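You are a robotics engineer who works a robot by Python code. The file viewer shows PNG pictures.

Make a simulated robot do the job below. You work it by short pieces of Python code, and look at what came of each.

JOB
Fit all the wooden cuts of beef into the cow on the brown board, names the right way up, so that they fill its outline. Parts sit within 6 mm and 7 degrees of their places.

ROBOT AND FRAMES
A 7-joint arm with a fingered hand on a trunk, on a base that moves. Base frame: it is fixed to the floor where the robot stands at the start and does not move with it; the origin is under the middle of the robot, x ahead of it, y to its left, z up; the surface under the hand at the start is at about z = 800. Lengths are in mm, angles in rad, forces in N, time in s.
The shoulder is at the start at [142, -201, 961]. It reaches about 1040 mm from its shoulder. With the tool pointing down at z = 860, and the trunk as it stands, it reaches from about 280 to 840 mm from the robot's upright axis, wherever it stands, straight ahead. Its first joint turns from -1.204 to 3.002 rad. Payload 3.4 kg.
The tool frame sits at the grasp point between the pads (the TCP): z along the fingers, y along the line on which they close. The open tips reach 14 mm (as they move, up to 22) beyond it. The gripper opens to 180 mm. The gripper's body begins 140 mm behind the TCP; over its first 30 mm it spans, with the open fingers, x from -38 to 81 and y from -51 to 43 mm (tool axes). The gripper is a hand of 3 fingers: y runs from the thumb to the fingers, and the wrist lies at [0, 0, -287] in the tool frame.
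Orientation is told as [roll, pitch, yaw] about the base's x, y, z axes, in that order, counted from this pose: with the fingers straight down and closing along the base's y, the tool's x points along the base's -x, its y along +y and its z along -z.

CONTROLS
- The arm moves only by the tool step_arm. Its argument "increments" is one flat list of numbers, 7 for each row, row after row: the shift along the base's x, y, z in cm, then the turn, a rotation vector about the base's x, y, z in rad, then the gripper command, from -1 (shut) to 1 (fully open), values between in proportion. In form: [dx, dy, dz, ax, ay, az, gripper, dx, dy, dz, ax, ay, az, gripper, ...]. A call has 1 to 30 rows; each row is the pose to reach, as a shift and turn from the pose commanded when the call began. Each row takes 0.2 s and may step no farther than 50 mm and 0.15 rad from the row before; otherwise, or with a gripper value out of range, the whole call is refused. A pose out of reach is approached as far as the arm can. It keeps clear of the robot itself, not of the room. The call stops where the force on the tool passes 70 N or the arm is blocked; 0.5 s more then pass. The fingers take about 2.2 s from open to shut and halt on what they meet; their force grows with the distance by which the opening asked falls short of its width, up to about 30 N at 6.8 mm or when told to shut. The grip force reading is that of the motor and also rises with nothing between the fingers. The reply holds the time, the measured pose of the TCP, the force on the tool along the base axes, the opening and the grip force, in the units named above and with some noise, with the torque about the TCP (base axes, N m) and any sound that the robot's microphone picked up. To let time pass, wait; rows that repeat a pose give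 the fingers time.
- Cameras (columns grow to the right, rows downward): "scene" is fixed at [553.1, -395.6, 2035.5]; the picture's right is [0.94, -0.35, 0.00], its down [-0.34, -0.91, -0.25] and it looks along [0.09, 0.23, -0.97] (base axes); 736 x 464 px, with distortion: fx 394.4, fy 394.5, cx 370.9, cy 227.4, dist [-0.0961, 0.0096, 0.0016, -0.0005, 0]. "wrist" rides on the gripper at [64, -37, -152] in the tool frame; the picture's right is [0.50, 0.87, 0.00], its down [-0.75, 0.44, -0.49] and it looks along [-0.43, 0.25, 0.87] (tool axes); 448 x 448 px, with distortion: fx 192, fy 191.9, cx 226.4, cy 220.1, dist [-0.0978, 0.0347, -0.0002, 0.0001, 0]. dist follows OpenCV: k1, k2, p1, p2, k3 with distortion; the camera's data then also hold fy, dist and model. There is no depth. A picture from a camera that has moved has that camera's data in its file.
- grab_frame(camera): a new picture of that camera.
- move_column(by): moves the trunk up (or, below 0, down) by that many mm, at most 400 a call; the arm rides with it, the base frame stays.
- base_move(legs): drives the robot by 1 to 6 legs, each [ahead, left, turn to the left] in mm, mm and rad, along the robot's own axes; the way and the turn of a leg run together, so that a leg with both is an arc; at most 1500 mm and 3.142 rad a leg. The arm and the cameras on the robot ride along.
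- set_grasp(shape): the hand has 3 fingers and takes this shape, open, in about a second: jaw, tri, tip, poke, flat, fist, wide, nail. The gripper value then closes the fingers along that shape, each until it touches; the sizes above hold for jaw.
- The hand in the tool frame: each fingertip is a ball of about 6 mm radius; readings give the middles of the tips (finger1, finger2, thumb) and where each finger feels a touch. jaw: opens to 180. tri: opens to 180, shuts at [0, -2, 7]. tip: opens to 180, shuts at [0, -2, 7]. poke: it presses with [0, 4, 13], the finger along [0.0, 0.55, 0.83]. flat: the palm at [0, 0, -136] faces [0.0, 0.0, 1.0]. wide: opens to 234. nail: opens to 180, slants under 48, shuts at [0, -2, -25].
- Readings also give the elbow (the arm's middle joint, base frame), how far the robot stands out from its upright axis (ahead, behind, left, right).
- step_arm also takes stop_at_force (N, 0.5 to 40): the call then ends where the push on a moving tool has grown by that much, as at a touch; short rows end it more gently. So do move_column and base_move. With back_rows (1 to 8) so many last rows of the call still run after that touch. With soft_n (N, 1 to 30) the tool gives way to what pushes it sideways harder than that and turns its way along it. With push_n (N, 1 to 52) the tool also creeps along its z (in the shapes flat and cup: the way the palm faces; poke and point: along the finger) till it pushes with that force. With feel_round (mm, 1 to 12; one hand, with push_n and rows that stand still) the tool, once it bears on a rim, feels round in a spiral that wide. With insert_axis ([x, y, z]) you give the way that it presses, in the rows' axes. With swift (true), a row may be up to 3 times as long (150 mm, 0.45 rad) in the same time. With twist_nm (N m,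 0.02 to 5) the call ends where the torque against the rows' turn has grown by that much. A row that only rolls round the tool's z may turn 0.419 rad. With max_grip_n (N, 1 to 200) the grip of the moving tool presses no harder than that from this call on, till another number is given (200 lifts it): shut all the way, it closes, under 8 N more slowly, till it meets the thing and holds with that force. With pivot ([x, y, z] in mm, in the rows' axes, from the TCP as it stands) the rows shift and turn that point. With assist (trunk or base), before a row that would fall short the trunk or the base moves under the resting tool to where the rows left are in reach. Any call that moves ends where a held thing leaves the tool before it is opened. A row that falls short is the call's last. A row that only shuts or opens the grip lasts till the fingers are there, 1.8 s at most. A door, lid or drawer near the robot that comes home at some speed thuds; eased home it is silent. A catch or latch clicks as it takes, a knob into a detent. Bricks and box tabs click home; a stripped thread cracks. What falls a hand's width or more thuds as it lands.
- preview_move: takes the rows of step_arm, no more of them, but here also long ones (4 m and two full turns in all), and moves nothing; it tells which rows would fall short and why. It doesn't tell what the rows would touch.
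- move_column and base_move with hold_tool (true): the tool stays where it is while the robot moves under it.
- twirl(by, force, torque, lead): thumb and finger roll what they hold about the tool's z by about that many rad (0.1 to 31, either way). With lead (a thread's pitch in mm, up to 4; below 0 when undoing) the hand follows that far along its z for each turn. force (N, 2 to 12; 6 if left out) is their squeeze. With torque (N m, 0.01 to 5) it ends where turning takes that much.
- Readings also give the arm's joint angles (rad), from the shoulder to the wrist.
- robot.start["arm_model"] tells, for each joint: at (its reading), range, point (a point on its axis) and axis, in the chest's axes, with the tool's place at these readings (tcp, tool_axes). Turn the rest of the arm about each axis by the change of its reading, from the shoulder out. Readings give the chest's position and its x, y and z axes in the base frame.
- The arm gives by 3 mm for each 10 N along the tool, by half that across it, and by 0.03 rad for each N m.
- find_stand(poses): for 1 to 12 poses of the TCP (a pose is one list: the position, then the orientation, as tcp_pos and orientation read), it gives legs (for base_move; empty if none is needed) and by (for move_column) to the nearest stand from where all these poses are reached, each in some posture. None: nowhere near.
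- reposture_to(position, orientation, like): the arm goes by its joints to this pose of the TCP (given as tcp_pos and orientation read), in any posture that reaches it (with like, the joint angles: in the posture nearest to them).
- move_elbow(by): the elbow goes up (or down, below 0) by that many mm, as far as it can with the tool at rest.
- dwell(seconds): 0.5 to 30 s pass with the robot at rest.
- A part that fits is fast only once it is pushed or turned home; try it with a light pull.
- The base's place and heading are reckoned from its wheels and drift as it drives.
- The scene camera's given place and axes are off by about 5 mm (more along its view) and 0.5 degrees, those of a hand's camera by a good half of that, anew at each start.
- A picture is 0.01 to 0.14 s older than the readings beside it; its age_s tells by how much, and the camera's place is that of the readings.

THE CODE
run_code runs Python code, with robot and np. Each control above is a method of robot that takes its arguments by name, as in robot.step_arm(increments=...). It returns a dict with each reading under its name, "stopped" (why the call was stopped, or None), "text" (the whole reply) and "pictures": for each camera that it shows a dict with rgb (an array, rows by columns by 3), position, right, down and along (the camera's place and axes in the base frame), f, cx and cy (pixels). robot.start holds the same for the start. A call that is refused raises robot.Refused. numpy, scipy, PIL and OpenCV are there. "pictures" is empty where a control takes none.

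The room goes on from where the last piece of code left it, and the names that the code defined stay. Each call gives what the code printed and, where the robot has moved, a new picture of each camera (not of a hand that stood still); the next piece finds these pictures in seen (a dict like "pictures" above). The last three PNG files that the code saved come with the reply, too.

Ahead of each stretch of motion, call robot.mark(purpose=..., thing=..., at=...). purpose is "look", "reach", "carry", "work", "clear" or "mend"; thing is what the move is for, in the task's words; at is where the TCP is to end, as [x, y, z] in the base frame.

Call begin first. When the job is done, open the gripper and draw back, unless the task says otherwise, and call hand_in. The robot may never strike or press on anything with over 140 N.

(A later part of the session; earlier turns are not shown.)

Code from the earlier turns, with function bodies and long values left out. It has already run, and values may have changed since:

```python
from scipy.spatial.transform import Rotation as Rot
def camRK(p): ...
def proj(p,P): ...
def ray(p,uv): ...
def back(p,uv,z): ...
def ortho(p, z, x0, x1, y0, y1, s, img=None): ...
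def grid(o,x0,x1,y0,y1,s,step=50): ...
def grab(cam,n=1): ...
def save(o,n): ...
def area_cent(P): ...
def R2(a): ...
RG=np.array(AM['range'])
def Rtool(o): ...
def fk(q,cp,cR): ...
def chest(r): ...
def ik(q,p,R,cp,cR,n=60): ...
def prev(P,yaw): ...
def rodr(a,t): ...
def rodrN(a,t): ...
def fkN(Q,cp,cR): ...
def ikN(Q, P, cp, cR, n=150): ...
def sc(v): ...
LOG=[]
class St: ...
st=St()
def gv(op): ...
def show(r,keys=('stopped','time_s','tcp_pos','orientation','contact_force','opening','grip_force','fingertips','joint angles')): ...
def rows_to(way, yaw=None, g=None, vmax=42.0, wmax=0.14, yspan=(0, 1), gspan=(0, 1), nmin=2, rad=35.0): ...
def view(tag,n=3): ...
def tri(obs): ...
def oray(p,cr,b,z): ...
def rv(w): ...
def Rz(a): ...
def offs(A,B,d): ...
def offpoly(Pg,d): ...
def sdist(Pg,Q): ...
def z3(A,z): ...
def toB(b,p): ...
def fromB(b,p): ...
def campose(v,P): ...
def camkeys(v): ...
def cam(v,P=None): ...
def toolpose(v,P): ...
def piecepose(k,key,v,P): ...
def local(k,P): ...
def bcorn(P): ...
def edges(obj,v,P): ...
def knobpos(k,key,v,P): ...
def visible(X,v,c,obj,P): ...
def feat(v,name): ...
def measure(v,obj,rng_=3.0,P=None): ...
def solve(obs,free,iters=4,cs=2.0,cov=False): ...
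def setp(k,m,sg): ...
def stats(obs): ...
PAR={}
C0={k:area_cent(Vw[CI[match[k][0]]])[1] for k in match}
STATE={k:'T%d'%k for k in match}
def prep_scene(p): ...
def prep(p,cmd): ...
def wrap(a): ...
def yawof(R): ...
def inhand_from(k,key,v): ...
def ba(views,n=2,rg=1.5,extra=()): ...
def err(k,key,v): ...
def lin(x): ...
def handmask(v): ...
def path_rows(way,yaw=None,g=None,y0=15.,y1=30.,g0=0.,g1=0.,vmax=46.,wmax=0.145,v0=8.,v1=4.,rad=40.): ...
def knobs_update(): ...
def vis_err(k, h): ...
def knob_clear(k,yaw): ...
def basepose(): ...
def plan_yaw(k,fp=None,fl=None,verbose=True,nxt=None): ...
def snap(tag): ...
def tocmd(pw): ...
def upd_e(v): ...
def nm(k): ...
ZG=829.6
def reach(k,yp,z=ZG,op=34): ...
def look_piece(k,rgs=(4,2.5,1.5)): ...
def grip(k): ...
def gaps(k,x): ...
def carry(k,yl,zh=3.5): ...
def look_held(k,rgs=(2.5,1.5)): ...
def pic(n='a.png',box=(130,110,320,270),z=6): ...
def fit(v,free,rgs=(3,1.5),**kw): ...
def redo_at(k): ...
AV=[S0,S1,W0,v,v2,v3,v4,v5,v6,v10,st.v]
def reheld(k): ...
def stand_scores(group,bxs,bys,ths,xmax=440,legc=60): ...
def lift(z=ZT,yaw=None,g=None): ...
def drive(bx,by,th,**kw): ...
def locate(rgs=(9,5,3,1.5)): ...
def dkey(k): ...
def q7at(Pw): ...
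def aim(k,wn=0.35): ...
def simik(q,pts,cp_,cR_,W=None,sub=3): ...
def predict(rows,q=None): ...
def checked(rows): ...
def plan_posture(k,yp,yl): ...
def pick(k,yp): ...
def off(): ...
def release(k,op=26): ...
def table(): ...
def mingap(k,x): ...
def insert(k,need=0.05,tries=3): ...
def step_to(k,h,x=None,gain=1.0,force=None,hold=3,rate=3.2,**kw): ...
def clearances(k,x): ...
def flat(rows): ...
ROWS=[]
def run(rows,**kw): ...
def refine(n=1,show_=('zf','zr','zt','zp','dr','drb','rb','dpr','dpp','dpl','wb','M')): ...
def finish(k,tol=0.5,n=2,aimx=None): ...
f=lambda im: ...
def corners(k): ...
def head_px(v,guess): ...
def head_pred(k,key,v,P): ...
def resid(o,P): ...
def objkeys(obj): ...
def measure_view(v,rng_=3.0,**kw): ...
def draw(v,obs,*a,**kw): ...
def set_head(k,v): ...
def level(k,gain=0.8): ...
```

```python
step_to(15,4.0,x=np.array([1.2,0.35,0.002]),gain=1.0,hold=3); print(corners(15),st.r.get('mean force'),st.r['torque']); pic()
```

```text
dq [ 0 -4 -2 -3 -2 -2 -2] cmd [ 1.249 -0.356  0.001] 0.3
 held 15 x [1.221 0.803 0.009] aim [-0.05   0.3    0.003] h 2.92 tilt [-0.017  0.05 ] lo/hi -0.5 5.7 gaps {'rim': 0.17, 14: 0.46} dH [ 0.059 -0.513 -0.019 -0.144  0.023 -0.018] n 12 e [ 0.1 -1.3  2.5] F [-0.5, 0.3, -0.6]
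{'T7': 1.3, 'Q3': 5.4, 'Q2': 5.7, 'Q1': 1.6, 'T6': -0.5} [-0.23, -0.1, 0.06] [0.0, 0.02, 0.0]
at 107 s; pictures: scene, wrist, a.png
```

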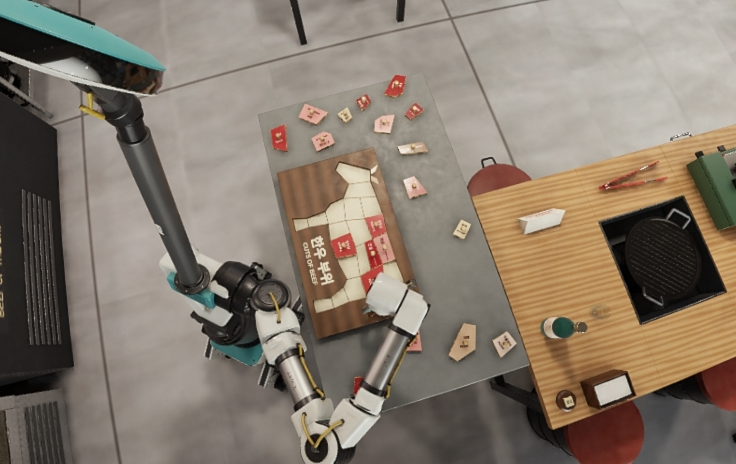

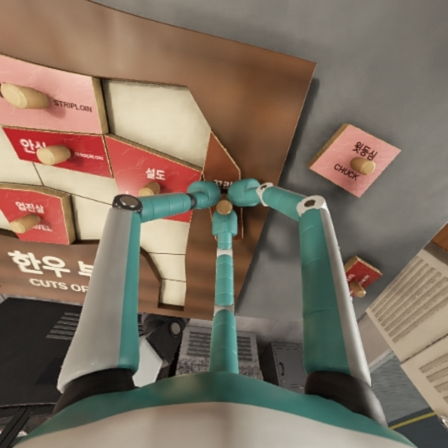

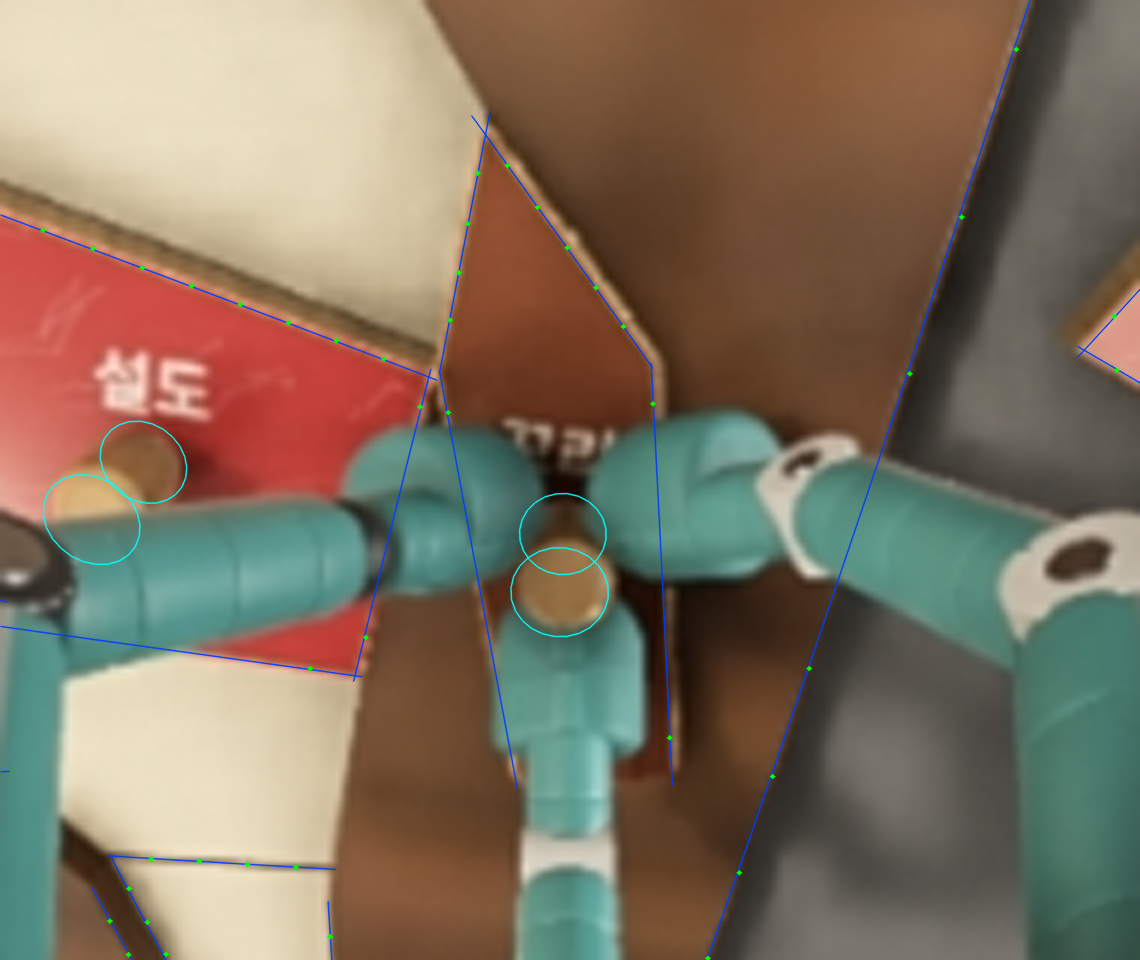

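```python
import inspect
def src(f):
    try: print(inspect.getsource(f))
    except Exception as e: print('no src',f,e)
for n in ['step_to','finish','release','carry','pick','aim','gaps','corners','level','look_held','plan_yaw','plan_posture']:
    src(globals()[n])
print({k:(v if not hasattr(v,'__len__') or len(v)<8 else '...') for k,v in vars(st).items() if k not in('r','v','ob')})
```

```text
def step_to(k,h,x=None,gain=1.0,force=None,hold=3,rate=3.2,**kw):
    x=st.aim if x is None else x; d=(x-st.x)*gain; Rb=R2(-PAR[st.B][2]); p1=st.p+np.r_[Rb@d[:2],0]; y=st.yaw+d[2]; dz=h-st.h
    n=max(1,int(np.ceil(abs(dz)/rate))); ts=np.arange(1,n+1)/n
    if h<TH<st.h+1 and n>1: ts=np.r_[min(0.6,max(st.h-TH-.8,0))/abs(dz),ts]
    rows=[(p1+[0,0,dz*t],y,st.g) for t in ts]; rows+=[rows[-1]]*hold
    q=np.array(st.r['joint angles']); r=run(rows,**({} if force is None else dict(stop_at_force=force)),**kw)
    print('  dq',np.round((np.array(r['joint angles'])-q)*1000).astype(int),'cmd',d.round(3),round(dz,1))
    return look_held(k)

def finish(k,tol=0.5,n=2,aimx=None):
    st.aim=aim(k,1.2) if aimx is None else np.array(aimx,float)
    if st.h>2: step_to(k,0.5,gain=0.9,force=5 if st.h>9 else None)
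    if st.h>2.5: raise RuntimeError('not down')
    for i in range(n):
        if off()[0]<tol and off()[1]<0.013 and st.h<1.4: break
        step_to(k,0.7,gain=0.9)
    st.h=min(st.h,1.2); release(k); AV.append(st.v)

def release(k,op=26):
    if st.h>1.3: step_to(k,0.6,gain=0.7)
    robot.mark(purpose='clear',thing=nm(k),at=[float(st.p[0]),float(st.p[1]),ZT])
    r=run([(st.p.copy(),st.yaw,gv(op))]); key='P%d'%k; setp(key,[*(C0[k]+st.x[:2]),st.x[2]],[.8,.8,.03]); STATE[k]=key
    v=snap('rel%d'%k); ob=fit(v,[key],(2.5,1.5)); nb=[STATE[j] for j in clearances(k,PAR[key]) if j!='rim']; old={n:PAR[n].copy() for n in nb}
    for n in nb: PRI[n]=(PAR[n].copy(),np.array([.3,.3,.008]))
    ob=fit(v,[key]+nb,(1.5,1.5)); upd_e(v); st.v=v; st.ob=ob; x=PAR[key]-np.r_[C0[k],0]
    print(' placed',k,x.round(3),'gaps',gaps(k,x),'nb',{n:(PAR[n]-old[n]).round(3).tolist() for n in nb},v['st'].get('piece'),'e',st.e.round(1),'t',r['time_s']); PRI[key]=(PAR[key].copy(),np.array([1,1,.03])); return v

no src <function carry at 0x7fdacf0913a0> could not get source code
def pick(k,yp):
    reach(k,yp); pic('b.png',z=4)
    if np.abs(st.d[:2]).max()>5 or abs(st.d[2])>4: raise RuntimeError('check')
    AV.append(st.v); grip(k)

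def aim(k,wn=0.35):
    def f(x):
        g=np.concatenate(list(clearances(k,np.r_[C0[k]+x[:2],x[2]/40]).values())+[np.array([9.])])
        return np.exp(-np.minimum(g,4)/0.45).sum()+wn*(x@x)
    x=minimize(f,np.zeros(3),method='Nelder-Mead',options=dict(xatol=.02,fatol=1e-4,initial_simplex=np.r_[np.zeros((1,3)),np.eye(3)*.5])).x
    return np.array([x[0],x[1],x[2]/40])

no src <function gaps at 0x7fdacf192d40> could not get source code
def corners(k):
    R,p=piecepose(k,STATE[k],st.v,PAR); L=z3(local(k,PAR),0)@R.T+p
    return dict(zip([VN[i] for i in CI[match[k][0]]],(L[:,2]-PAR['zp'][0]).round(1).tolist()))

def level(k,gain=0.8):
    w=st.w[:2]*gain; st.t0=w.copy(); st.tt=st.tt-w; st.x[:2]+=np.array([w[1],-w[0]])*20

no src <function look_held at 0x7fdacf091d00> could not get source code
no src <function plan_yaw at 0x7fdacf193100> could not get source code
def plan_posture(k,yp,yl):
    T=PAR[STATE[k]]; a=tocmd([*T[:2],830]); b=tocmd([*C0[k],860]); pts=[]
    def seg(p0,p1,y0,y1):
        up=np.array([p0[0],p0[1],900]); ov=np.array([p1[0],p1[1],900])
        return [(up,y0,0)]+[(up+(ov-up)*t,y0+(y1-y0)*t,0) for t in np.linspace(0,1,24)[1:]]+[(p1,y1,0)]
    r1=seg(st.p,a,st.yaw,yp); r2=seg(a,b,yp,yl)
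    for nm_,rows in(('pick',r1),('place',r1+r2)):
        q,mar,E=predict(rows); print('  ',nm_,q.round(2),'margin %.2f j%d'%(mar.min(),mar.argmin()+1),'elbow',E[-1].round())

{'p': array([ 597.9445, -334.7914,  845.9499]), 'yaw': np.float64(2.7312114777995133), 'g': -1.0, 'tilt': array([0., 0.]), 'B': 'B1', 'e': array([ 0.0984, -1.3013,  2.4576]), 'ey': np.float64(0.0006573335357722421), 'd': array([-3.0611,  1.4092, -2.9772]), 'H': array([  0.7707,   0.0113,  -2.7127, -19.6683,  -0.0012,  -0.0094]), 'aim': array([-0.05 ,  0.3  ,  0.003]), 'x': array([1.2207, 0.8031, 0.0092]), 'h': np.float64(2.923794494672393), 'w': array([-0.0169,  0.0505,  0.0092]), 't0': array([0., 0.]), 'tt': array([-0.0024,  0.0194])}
at 107 s; pictures: none, as the robot has not moved
```

```python
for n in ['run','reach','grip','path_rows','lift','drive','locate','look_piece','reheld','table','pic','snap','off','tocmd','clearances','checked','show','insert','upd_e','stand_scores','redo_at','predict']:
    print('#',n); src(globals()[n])
print(corners(15), gaps(15,st.x))
```

```text
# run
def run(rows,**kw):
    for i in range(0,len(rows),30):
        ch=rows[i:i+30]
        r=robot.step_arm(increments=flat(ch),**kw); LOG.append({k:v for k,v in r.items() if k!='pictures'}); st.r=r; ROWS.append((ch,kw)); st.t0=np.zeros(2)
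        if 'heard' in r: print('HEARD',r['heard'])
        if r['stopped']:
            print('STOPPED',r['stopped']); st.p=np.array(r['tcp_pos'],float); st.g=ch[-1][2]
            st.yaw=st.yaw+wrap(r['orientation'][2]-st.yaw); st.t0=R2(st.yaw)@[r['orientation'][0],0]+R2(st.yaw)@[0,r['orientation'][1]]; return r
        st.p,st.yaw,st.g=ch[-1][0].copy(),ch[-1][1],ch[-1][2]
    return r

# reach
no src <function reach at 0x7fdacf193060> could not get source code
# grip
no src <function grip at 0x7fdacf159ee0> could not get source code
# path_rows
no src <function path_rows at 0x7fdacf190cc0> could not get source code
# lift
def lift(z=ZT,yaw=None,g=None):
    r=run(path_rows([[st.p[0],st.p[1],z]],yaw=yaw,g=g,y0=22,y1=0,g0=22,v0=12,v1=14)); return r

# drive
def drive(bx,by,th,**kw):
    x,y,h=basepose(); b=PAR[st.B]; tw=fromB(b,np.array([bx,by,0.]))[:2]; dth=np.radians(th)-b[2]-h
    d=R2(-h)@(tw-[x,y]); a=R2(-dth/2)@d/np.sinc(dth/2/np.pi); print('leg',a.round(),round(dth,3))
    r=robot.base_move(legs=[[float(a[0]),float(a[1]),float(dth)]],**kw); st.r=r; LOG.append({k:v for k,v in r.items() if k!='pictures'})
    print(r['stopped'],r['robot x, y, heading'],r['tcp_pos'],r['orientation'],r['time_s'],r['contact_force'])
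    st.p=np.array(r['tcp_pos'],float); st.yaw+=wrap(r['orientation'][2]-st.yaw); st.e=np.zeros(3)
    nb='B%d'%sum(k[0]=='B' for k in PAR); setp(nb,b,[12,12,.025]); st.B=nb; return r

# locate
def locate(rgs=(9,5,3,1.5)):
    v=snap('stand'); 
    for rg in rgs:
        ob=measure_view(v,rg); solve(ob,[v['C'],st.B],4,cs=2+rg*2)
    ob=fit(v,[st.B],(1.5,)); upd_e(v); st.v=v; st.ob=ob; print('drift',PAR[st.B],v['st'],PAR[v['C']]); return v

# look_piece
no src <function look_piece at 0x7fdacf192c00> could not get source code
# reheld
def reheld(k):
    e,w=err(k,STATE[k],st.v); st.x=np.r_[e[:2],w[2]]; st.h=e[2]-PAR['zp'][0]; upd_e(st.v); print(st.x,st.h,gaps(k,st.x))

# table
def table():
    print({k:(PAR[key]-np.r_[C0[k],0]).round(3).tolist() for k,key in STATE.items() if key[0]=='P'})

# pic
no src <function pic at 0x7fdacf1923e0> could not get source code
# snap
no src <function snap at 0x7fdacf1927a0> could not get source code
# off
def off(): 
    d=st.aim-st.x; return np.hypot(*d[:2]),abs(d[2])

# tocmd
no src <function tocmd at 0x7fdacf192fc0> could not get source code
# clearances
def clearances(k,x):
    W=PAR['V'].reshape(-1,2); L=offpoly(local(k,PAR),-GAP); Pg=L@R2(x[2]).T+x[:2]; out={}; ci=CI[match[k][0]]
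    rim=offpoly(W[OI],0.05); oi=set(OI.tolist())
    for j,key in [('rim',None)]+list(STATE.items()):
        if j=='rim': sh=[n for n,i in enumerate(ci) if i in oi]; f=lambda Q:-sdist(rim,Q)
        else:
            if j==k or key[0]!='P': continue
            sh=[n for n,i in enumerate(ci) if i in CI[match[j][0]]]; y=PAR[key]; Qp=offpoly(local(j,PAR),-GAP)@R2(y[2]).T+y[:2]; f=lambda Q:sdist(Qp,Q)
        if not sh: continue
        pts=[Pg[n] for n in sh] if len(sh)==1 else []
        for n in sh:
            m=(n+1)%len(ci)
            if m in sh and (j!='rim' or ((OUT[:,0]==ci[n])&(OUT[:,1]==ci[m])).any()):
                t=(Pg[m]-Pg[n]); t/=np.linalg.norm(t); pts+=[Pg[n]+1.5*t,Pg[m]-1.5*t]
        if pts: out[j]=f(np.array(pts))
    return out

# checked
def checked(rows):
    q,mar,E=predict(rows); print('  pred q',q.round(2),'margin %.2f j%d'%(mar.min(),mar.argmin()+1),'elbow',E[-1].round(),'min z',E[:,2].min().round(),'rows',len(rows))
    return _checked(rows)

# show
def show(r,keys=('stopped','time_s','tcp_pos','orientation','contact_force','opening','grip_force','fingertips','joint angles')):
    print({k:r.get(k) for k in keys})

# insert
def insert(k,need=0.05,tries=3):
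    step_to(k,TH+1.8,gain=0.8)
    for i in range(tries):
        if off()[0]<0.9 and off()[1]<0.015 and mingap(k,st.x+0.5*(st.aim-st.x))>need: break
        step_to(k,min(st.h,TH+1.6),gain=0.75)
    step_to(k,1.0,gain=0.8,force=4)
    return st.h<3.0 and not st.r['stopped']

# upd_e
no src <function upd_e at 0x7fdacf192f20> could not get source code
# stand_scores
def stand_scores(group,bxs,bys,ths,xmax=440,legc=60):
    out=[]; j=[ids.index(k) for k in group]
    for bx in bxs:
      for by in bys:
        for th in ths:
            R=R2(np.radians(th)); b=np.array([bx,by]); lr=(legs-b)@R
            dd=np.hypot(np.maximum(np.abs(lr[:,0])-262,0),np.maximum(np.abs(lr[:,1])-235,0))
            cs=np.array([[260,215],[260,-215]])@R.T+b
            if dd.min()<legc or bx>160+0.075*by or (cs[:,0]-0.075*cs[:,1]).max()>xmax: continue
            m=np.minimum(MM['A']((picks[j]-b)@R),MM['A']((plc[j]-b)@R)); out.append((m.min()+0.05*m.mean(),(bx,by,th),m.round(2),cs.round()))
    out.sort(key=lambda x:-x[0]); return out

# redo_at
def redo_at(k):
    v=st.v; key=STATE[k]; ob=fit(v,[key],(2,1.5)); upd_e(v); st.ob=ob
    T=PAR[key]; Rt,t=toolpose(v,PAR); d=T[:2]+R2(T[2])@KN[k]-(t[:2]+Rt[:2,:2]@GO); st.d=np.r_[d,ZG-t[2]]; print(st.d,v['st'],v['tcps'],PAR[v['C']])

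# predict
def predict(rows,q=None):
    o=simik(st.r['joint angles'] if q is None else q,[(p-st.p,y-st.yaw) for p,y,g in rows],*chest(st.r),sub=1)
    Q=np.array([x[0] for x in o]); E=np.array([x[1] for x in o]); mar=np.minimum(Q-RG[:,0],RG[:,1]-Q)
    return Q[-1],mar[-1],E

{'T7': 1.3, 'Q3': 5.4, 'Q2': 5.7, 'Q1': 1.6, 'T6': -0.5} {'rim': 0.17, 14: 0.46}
at 107 s; pictures: none, as the robot has not moved
```

```python
robot.mark(purpose='carry',thing=nm(15),at=[float(st.p[0]),float(st.p[1]),843.5])
step_to(15,0.5,x=np.array([0.5,0.3,0.003]),force=4,rate=1.2); print(corners(15),st.r['contact_force']); pic('b.png',z=4)
```

```text
dq [ 2  2 -5  5 -3 -3  0] cmd [-0.721 -0.503 -0.006] -2.4
 held 15 x [0.815 0.6   0.007] aim [-0.05   0.3    0.003] h 1.16 tilt [-0.021  0.047] lo/hi -2.1 3.8 gaps {'rim': -0.07, 14: 0.19} dH [-0.049 -0.488 -0.021 -0.099  0.026 -0.013] n 12 e [ 0.3 -0.9  3.1] F [-1.1, 0.5, -0.3]
{'T7': -0.4, 'Q3': 3.4, 'Q2': 3.8, 'Q1': 0.0, 'T6': -2.1} [-1.1, 0.5, -0.3]
at 109 s; pictures: scene, wrist, b.png
```

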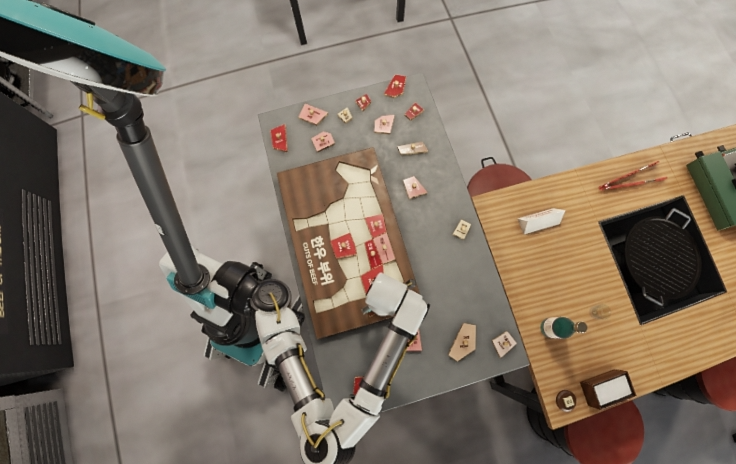

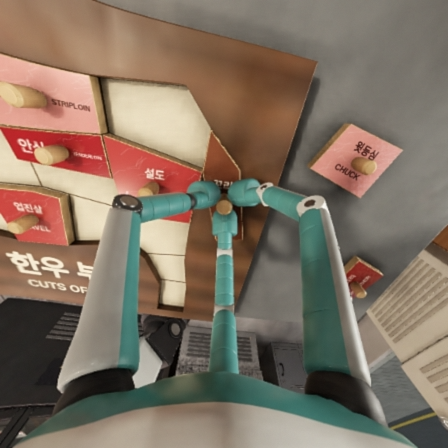

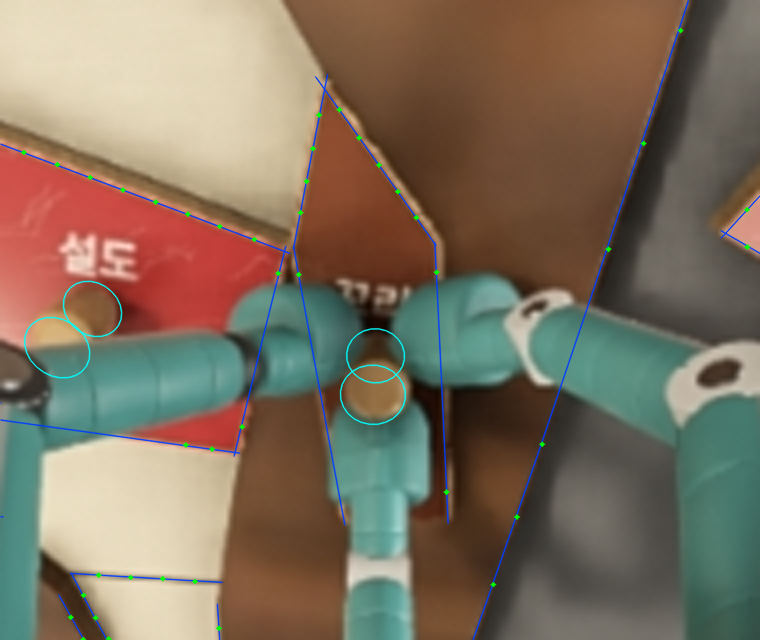

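```python
v=release(15); AV.append(st.v); pic('b.png',z=4); table()
```

```text
placed 15 [1.125 0.706 0.007] gaps {'rim': 0.01, 14: 0.27} nb {'P14': [0.129, 0.037, 0.002]} (115, 0.1) e [ 0.4 -0.9  3.1] t 110.0
{10: [0.121, -0.13, 0.003], 12: [-0.247, 0.616, -0.001], 14: [0.942, -0.321, 0.001], 19: [-0.0, 0.837, 0.013], 21: [-0.044, -0.096, 0.003], 15: [1.125, 0.706, 0.007]}
at 110 s; pictures: scene, wrist, b.png
```

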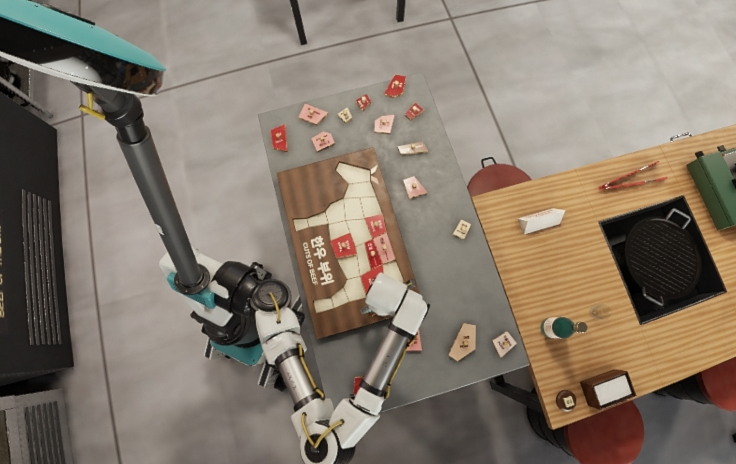

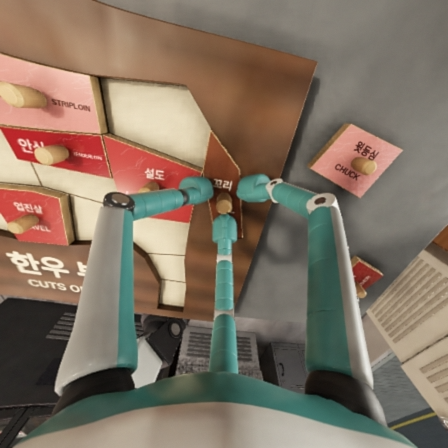

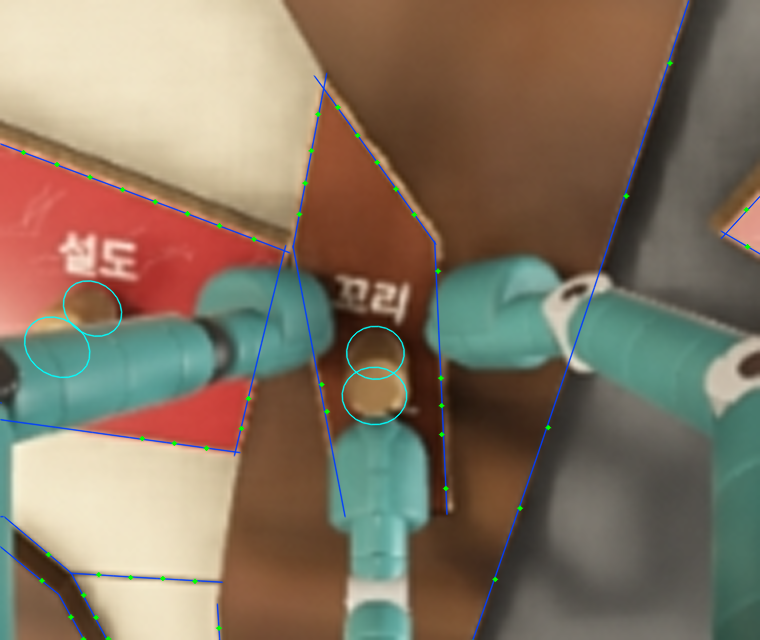

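```python
for k in (18,17):
    yp,yl=plan_yaw(k); print(k,nm(k),yp,yl,PAR['T%d'%k],C0[k]); plan_posture(k,yp,yl)
print(st.r['joint angles'],st.yaw)
```

```text
piece 18 plate yaw now 2.72 pick 2.81 place 2.53 vis 0.29 clear 13.6 q7 -1.6 0.62 margins [0.52 0.31] [0.  0.1]
18 plate piece 2.8093216504366008 2.5307274153917776 [ 905.661  -574.2832    0.2786] [551.8617 -70.5089]
   pick [ 1.09  1.84 -0.63  0.69 -1.5   1.78 -1.49] margin 0.23 j6 elbow [ 557. -524. 1049.]
   place [ 1.65  1.02 -0.59  2.16 -1.28  2.24  0.99] margin -0.23 j6 elbow [ 684. -313.  924.]
piece 17 head yaw now 2.72 pick 2.67 place 1.31 vis 0.28 clear 99.0 q7 -1.07 1.72 margins [0.36 0.27] [0.  0.1]
17 head piece 2.66882528281276 1.3089969389957474 [ 793.0745 -524.0257    1.3598] [661.3871  94.9982]
   pick [ 1.47  2.15 -1.07  1.35 -1.33  1.7  -1.03] margin 0.31 j6 elbow [ 438. -590. 1071.]
   place [-0.07  2.61  0.34  1.67 -0.66  1.21  1.41] margin -0.04 j2 elbow [ 568. -245. 1253.]
[1.52, 2.358, -0.906, 2.183, -1.122, 1.655, -0.419] 2.7249731259965104
at 110 s; pictures: none, as the robot has not moved
```

```python
def nullwalk(q,dz,cp_,cR_):
    q=np.array(q,float); p0,R0_,pt,_=fk(q,cp_,cR_); z0=pt[3][2]
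    for i in range(300):
        pp,RR,pt,ax=fk(q,cp_,cR_); J=np.r_[np.cross(ax,pp-pt).T/1000,ax.T]; n=np.linalg.svd(J)[2][-1]
        d=(fk(q+1e-3*n,cp_,cR_)[2][3][2]-pt[3][2])/1e-3; rem=z0+dz-pt[3][2]
        if abs(rem)<1 or abs(d)<15: break
        e=np.r_[(p0-pp)/1000,Rot.from_matrix(R0_@RR.T).as_rotvec()]
        q=q+n*np.clip(rem/d,-.04,.04)+np.linalg.pinv(J)@e
    return q
def seq_sim(seq,dz0=0,verbose=True,q=None):
    cp_,cR_=chest(st.r); q=nullwalk(st.r['joint angles'] if q is None else q,dz0,cp_,cR_); p=st.p.copy(); y=st.yaw; out=[]
    for k,yp,yl in seq:
        T=PAR[STATE[k]]
        for tag,b,y1 in(('pick',tocmd([*T[:2],830]),yp),('place',tocmd([*C0[k],850]),yl)):
            up=np.array([p[0],p[1],900]); ov=np.array([b[0],b[1],900])
            pts=[(up-p,0)]+[(up+(ov-up)*t-p,(y1-y)*t) for t in np.linspace(0,1,24)[1:]]+[(b-p,y1-y)]
            o=simik(q,pts,cp_,cR_,sub=1); Q=np.array([x[0] for x in o]); E=np.array([x[1] for x in o]); mar=np.minimum(Q-RG[:,0],RG[:,1]-Q); q=Q[-1]; p=b; y=y1
            out.append(mar.min())
            if verbose: print('  ',k,tag,q.round(2),'end %.2f j%d path %.2f j%d'%(mar[-1].min(),mar[-1].argmin()+1,mar.min(),mar.min(0).argmin()+1),'elbow',E[-1].round(),'minz',E[:,2].min().round())
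    return out
S18=(18,2.8093,2.5307); S17=(17,2.6688,1.309)
for dz in (0,30,60):
    print('dz',dz); seq_sim([S18,S17],dz)
for dz in (-40,0):
    print('dz',dz); seq_sim([S17,S18],dz)
```

```text
dz 0
   18 pick [ 1.09  1.84 -0.63  0.69 -1.5   1.78 -1.49] end 0.23 j6 path 0.15 j6 elbow [ 557. -524. 1049.] minz 1049.0
   18 place [ 1.62  1.02 -0.58  2.18 -1.3   2.23  0.99] end -0.22 j6 path -0.33 j6 elbow [ 682. -316.  919.] minz 919.0
   17 pick [ 1.65  2.09 -1.08  1.35 -1.46  1.82 -1.01] end 0.19 j6 path -0.33 j6 elbow [ 444. -596. 1033.] minz 941.0
   17 place [ 1.7   0.67 -0.64  1.61 -1.82  2.31  1.79] end -0.30 j6 path -0.41 j6 elbow [ 683. -179.  906.] minz 906.0
dz 30
   18 pick [ 0.98  1.88 -0.67  0.69 -1.36  1.72 -1.49] end 0.28 j6 path 0.13 j2 elbow [ 551. -525. 1064.] minz 1064.0
   18 place [ 0.36  2.21  0.27  2.21 -0.93  1.35  0.5 ] end 0.30 j4 path 0.12 j6 elbow [ 553. -427. 1201.] minz 1080.0
   17 pick [ 1.64  2.09 -1.08  1.34 -1.46  1.81 -1.01] end 0.20 j6 path 0.03 j6 elbow [ 444. -596. 1035.] minz 1035.0
   17 place [ 1.69  0.66 -0.62  1.61 -1.84  2.32  1.78] end -0.32 j6 path -0.43 j6 elbow [ 682. -176.  902.] minz 902.0
dz 60
   18 pick [ 0.9   1.91 -0.72  0.7  -1.23  1.68 -1.5 ] end 0.33 j6 path 0.04 j2 elbow [ 547. -523. 1078.] minz 1078.0
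   18 place [ 0.43  2.35  0.12  2.23 -0.84  1.24  0.39] end 0.22 j2 path 0.20 j2 elbow [ 518. -418. 1239.] minz 1103.0
   17 pick [ 1.48  2.14 -1.07  1.35 -1.33  1.7  -1.03] end 0.30 j6 path 0.17 j6 elbow [ 437. -590. 1070.] minz 1070.0
   17 place [-0.09  2.6   0.35  1.68 -0.67  1.19  1.43] end -0.03 j2 path -0.05 j2 elbow [ 572. -245. 1250.] minz 1091.0
dz -40
   17 pick [ 1.61  2.1  -1.08  1.34 -1.44  1.79 -1.01] end 0.22 j6 path 0.08 j6 elbow [ 443. -595. 1042.] minz 1042.0
   17 place [ 1.64  0.6  -0.51  1.62 -1.92  2.4   1.75] end -0.39 j6 path -0.50 j6 elbow [ 675. -161.  885.] minz 885.0
   18 pick [ 1.34  1.78 -0.66  0.7  -1.71  1.85 -1.48] end 0.15 j6 path -0.48 j6 elbow [ 573. -516. 1019.] minz 917.0
   18 place [ 1.84  1.18 -0.88  2.21 -1.25  2.05  0.93] end -0.04 j6 path -0.16 j6 elbow [ 673. -365.  966.] minz 966.0
dz 0
   17 pick [ 1.47  2.15 -1.07  1.35 -1.33  1.7  -1.03] end 0.31 j6 path 0.18 j6 elbow [ 438. -590. 1071.] minz 1071.0
   17 place [-0.08  2.6   0.34  1.68 -0.67  1.18  1.42] end -0.04 j2 path -0.05 j2 elbow [ 570. -244. 1251.] minz 1093.0
   18 pick [ 1.17  1.81 -0.62  0.69 -1.59  1.81 -1.49] end 0.19 j6 path -0.05 j2 elbow [ 562. -523. 1038.] minz 1038.0
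   18 place [ 1.72  1.1  -0.72  2.18 -1.27  2.14  0.95] end -0.13 j6 path -0.24 j6 elbow [ 680. -339.  943.] minz 943.0
at 110 s; pictures: none, as the robot has not moved
```

```python
def leg_sim(q,p,y,b,y1,bulge=0,zc=900,ys=(0,1)):
    cp_,cR_=chest(st.r); up=np.array([p[0],p[1],zc]); ov=np.array([b[0],b[1],zc]); d=ov-up; nrm=np.array([d[1],-d[0],0])/np.linalg.norm(d)
    pts=[(up-p,0)]+[(up+d*t+nrm*bulge*(1-abs(2*t-1))-p,(y1-y)*np.clip((t-ys[0])/(ys[1]-ys[0]),0,1)) for t in np.linspace(0,1,24)[1:]]+[(b-p,y1-y)]
    o=simik(q,pts,cp_,cR_,sub=1); Q=np.array([x[0] for x in o]); E=np.array([x[1] for x in o]); mar=np.minimum(Q-RG[:,0],RG[:,1]-Q)
    return Q[-1],'%s end %.2f j%d path %.2f j%d elbow %s minz %.0f'%(Q[-1].round(2),mar[-1].min(),mar[-1].argmin()+1,mar.min(),mar.min(0).argmin()+1,E[-1].round(),E[:,2].min())
a18=tocmd([*PAR['T18'][:2],830]); b18=tocmd([*C0[18],850]); a17=tocmd([*PAR['T17'][:2],830]); b17=tocmd([*C0[17],850])
q1,s=leg_sim(st.r['joint angles'],st.p,st.yaw,a18,2.81); print(s)
for bu in (-120,-60,0,60,120):
    q2,s=leg_sim(q1,a18,2.81,b18,2.53,bu); print(bu,s)
q1,s=leg_sim(st.r['joint angles'],st.p,st.yaw,a17,2.67); print(s)
for bu in (-120,-60,0,60,120):
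    q2,s=leg_sim(q1,a17,2.67,b17,1.31,bu); print(bu,s)
```

```text
[ 1.09  1.84 -0.63  0.69 -1.5   1.78 -1.49] end 0.23 j6 path 0.15 j6 elbow [ 557. -524. 1049.] minz 1049
-120 [ 1.61  1.01 -0.57  2.18 -1.3   2.24  0.99] end -0.23 j6 path -0.33 j6 elbow [ 683. -313.  916.] minz 916
-60 [ 1.62  1.02 -0.58  2.18 -1.3   2.23  0.99] end -0.22 j6 path -0.32 j6 elbow [ 682. -316.  919.] minz 919
0 [ 1.62  1.02 -0.58  2.18 -1.3   2.23  0.99] end -0.22 j6 path -0.33 j6 elbow [ 682. -316.  919.] minz 919
60 [ 1.58  0.99 -0.53  2.18 -1.31  2.27  1.  ] end -0.26 j6 path -0.38 j6 elbow [ 683. -306.  909.] minz 909
120 [ 0.29  2.13  0.38  2.21 -0.98  1.42  0.56] end 0.30 j4 path -0.04 j6 elbow [ 572. -430. 1176.] minz 1035
[ 1.47  2.15 -1.07  1.35 -1.33  1.7  -1.03] end 0.31 j6 path 0.18 j6 elbow [ 438. -590. 1071.] minz 1071
-120 [-0.04  2.68  0.24  1.7  -0.57  1.13  1.34] end -0.11 j2 path -0.12 j2 elbow [ 550. -233. 1268.] minz 1093
-60 [-0.07  2.63  0.3   1.69 -0.63  1.16  1.39] end -0.07 j2 path -0.08 j2 elbow [ 562. -240. 1258.] minz 1093
0 [-0.08  2.6   0.34  1.68 -0.67  1.18  1.42] end -0.04 j2 path -0.05 j2 elbow [ 570. -244. 1251.] minz 1093
60 [-0.09  2.59  0.37  1.68 -0.69  1.2   1.44] end -0.02 j2 path -0.03 j2 elbow [ 575. -247. 1246.] minz 1093
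120 [-0.1   2.58  0.38  1.67 -0.7   1.21  1.44] end -0.01 j2 path -0.03 j2 elbow [ 578. -248. 1244.] minz 1090
at 110 s; pictures: none, as the robot has not moved
```

```python
T=PAR['T18']; robot.mark(purpose='reach',thing=nm(18),at=[float(T[0]),float(T[1]),ZG])
r=robot.move_elbow(by=45); st.r=r; LOG.append({k:v for k,v in r.items() if k!='pictures'}); show(r); print(r['elbow'],st.p)
st.t0=st.tt.copy(); st.tt=np.zeros(2)
yp,yl=plan_yaw(18); plan_posture(18,yp,yl)
```

```text
{'stopped': None, 'time_s': 110.8, 'tcp_pos': [597.3, -335.7, 847.8], 'orientation': [0.013, -0.009, 2.733], 'contact_force': [-0.3, -0.3, -0.2], 'opening': 24.6, 'grip_force': 0.0, 'fingertips': [[16.6, 10.3, 7.8], [-16.1, 9.8, 6.9], [0.4, -19.7, 7.7]], 'joint angles': [1.426, 2.428, -0.897, 2.189, -1.079, 1.566, -0.471]}
[345.1, -584.8, 1128.3] [ 597.2193 -335.2879  843.5261]
piece 18 plate yaw now 2.72 pick 2.81 place 2.53 vis 0.29 clear 13.6 q7 -1.6 0.62 margins [0.52 0.3 ] [0.  0.1]
   pick [ 0.99  1.88 -0.68  0.7  -1.36  1.72 -1.49] margin 0.29 j6 elbow [ 552. -524. 1064.]
   place [ 0.37  2.22  0.28  2.2  -0.91  1.37  0.49] margin 0.31 j4 elbow [ 551. -426. 1204.]
at 111 s; pictures: scene, wrist
```

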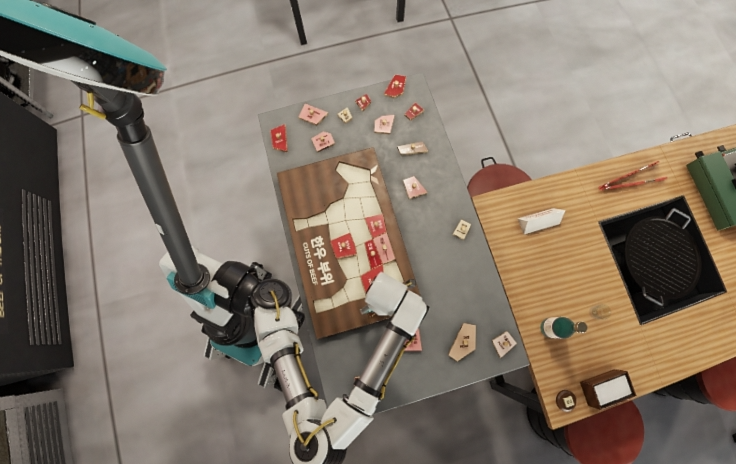

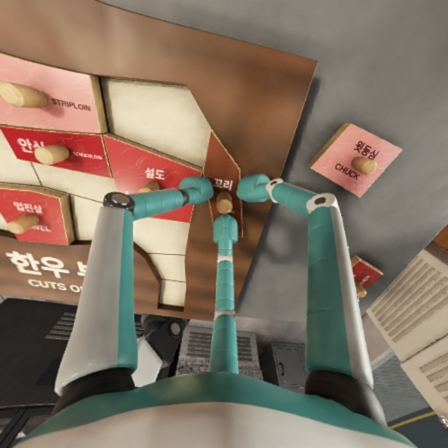

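```python
for l in LOG[-6:]: print(l['time_s'],l['tcp_pos'],l['orientation'],l.get('chest position'))
for ch,kw in ROWS[-5:]: print(ch[-1])
import dis
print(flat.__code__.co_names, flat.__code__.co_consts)
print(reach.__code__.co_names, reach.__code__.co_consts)
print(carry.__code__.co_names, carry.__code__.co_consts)
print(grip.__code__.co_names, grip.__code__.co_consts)
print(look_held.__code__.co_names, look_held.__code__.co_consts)
```

```text
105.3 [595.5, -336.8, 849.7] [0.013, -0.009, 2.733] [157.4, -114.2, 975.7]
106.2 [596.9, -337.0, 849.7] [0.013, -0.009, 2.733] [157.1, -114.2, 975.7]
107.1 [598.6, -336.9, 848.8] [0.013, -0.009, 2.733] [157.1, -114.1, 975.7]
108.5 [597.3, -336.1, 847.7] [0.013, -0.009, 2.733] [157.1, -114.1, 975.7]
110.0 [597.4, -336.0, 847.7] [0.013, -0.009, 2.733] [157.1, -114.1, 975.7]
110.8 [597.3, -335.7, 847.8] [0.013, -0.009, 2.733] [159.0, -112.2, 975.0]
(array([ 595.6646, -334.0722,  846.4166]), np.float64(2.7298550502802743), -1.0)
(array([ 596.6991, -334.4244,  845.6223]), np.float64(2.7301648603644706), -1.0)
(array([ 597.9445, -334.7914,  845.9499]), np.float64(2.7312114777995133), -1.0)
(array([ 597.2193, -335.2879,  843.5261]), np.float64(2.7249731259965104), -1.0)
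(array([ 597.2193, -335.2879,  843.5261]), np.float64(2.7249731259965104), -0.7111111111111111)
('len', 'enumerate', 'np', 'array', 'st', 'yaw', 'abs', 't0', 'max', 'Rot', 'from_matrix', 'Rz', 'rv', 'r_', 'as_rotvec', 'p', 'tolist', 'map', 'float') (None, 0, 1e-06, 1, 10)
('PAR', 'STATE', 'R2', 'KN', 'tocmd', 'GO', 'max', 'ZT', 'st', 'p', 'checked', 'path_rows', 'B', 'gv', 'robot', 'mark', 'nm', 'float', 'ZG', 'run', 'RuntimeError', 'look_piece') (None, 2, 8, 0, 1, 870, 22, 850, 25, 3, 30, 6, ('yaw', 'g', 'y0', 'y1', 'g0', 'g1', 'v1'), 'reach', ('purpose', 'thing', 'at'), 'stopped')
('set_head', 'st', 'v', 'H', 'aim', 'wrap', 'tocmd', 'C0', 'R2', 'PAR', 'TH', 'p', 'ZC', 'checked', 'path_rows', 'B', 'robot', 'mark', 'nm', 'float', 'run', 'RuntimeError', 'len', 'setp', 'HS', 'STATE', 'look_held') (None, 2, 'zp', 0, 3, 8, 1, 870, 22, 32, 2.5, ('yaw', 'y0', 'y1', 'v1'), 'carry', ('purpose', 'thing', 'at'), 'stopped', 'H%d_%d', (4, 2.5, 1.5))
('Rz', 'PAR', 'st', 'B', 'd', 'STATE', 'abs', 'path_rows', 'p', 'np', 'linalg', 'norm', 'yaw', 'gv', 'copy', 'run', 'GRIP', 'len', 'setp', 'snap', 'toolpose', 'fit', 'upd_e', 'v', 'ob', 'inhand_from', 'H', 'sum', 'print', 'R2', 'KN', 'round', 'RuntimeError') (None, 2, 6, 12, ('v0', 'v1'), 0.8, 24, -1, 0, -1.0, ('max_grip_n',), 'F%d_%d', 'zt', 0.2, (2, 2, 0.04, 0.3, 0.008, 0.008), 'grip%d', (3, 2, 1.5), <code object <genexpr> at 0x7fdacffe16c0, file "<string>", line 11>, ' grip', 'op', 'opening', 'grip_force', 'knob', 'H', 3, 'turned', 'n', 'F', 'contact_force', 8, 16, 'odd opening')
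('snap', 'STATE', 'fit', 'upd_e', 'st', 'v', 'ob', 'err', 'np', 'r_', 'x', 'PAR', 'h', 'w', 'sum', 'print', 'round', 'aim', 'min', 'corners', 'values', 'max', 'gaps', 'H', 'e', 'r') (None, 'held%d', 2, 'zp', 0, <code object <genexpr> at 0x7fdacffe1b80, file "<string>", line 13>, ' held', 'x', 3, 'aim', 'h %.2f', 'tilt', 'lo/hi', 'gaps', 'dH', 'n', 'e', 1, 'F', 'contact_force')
at 111 s; pictures: none, as the robot has not moved
```

```python
pick(18,yp); show(st.r)
```

```text
pred q [ 0.97  1.89 -0.69  0.7  -1.32  1.71 -1.49] margin 0.30 j6 elbow [ 551. -524. 1067.] min z 1067.0 rows 14
 at 18 off [0.46 1.22] z 830.9 moved [-0.424 -0.235 -0.005] n 14 e [-0.5 -2.3  4.4] {'bout': (2, 0.01), 'piece': (37, 0.16)} F [0.1, 0.8, 0.5]
 grip 18 op 10.8 7.6 knob [0.86 0.98] H [  0.222   0.56   -2.512 -19.331  -0.017   0.004] turned 0.024 n 13 F [0.7, 0.4, 0.6]
{'stopped': None, 'time_s': 115.9, 'tcp_pos': [902.5, -579.8, 829.2], 'orientation': [0.01, 0.006, 2.8], 'contact_force': [0.7, 0.4, 0.6], 'opening': 10.8, 'grip_force': 7.6, 'fingertips': [[9.3, 5.4, 6.8], [-10.7, 6.0, 6.4], [0.5, -9.7, 6.8]], 'joint angles': [0.983, 1.922, -0.756, 0.744, -1.271, 1.67, -1.466]}
at 116 s; pictures: scene, wrist, b.png
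```

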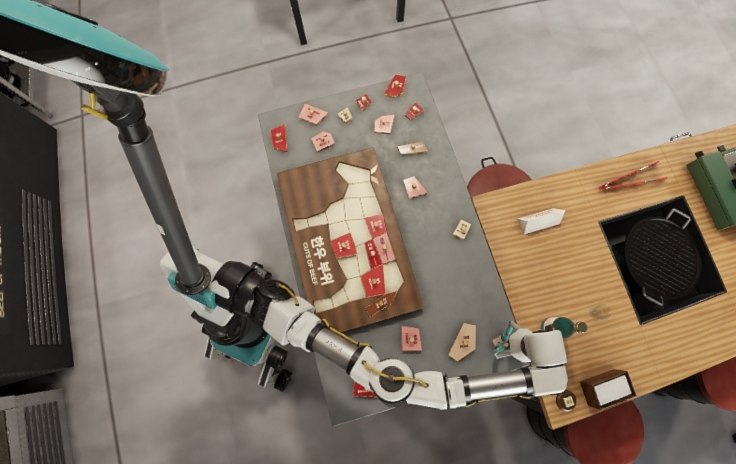

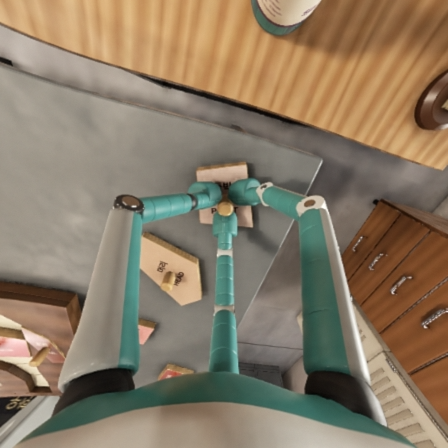

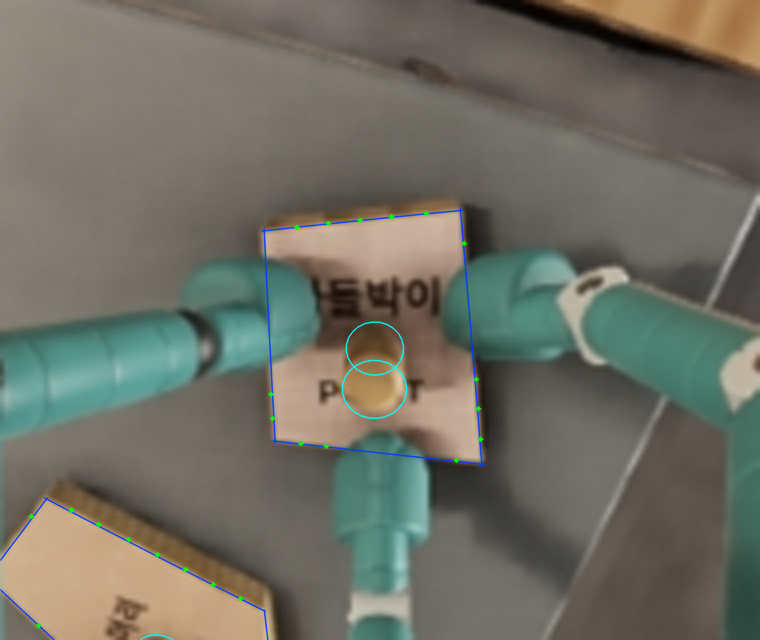

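```python
print([ (l['opening'],l['grip_force']) for l in LOG if l['opening']<16][::4])
yl=plan_yaw_last if False else yl
carry(18,yl,zh=5); AV.append(st.v); pic('b.png',z=4); show(st.r); print(st.r['elbow'])
```

```text
[(12.8, 15.2), (12.5, 14.7), (11.1, 14.9), (11.8, 15.3), (11.6, 15.1), (9.9, 10.0), (14.3, 14.9), (13.6, 14.5), (12.8, 10.4), (12.6, 10.9), (11.8, 11.2)]
  pred q [ 0.45  2.37  0.14  2.21 -0.82  1.26  0.41] margin 0.19 j2 elbow [ 512. -412. 1247.] min z 1077.0 rows 21
 held 18 x [ 0.856 -0.263  0.004] aim [0.665 0.871 0.006] h 18.94 tilt [ 0.015 -0.049] lo/hi 16.7 20.8 gaps {'rim': 1.31, 19: -0.15} dH [ 0.324 -0.048 -0.004 -0.123 -0.027  0.021] n 12 e [-0.  -3.1  4.9] F [0.6, 0.7, -0.7]
{'stopped': None, 'time_s': 120.5, 'tcp_pos': [555.3, -73.3, 863.4], 'orientation': [0.003, 0.009, 2.511], 'contact_force': [0.6, 0.7, -0.7], 'opening': 11.3, 'grip_force': 11.3, 'fingertips': [[8.8, 6.3, 7.2], [-10.7, 6.0, 6.4], [-0.4, -9.1, 6.5]], 'joint angles': [0.454, 2.339, 0.147, 2.217, -0.843, 1.272, 0.426]}
[519.0, -414.8, 1241.6]
at 120 s; pictures: scene, wrist, b.png
```

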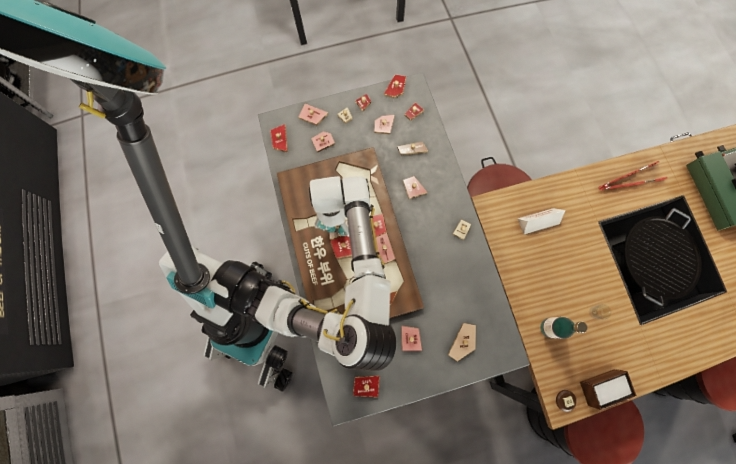

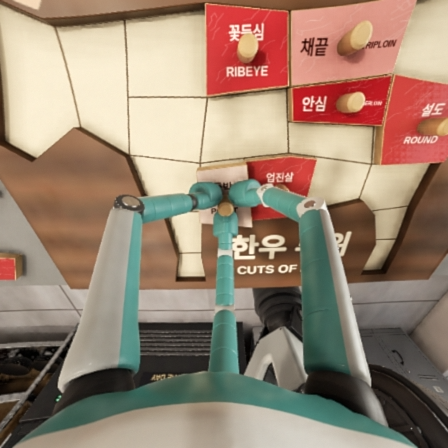

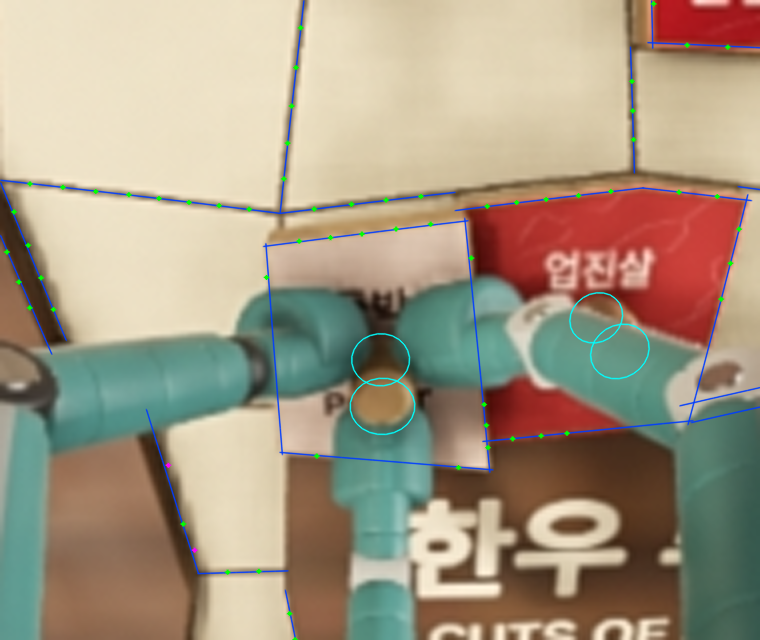

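```python
step_to(18,1.2,x=np.array([1.2,2.2,0.004]),gain=1.0,force=5,hold=2)
if st.h<3.5 and not st.r['stopped']:
    st.aim=np.array([0.,-0.3,0.]); step_to(18,0.8,gain=1.0)
pic('b.png',z=4)
```

```text
dq [-40   1  -7  21 -30 -52  21] cmd [0.344 2.463 0.   ] -17.7
 held 18 x [ 0.93   2.678 -0.001] aim [0.665 0.871 0.006] h -0.32 tilt [-0.015 -0.023] lo/hi -1.3 0.8 gaps {'rim': 0.8, 19: 2.24} dH [ 0.118  0.088 -0.008 -0.118  0.014  0.018] n 13 e [-0.4 -2.4  3.3] F [0.4, 0.0, 0.7]
  dq [12 -5 -7  5 -1  7  0] cmd [-0.93  -2.978  0.001] 1.1
 held 18 x [ 0.176  0.23  -0.016] aim [ 0.  -0.3  0. ] h -0.13 tilt [-0.001 -0.037] lo/hi -1.5 1.1 gaps {'rim': 0.13, 19: -0.58} dH [ 0.157 -0.131 -0.024 -0.201 -0.006  0.02 ] n 13 e [-0.3 -2.1  2.5] F [-0.8, 1.0, 0.0]
at 124 s; pictures: scene, wrist, b.png
```

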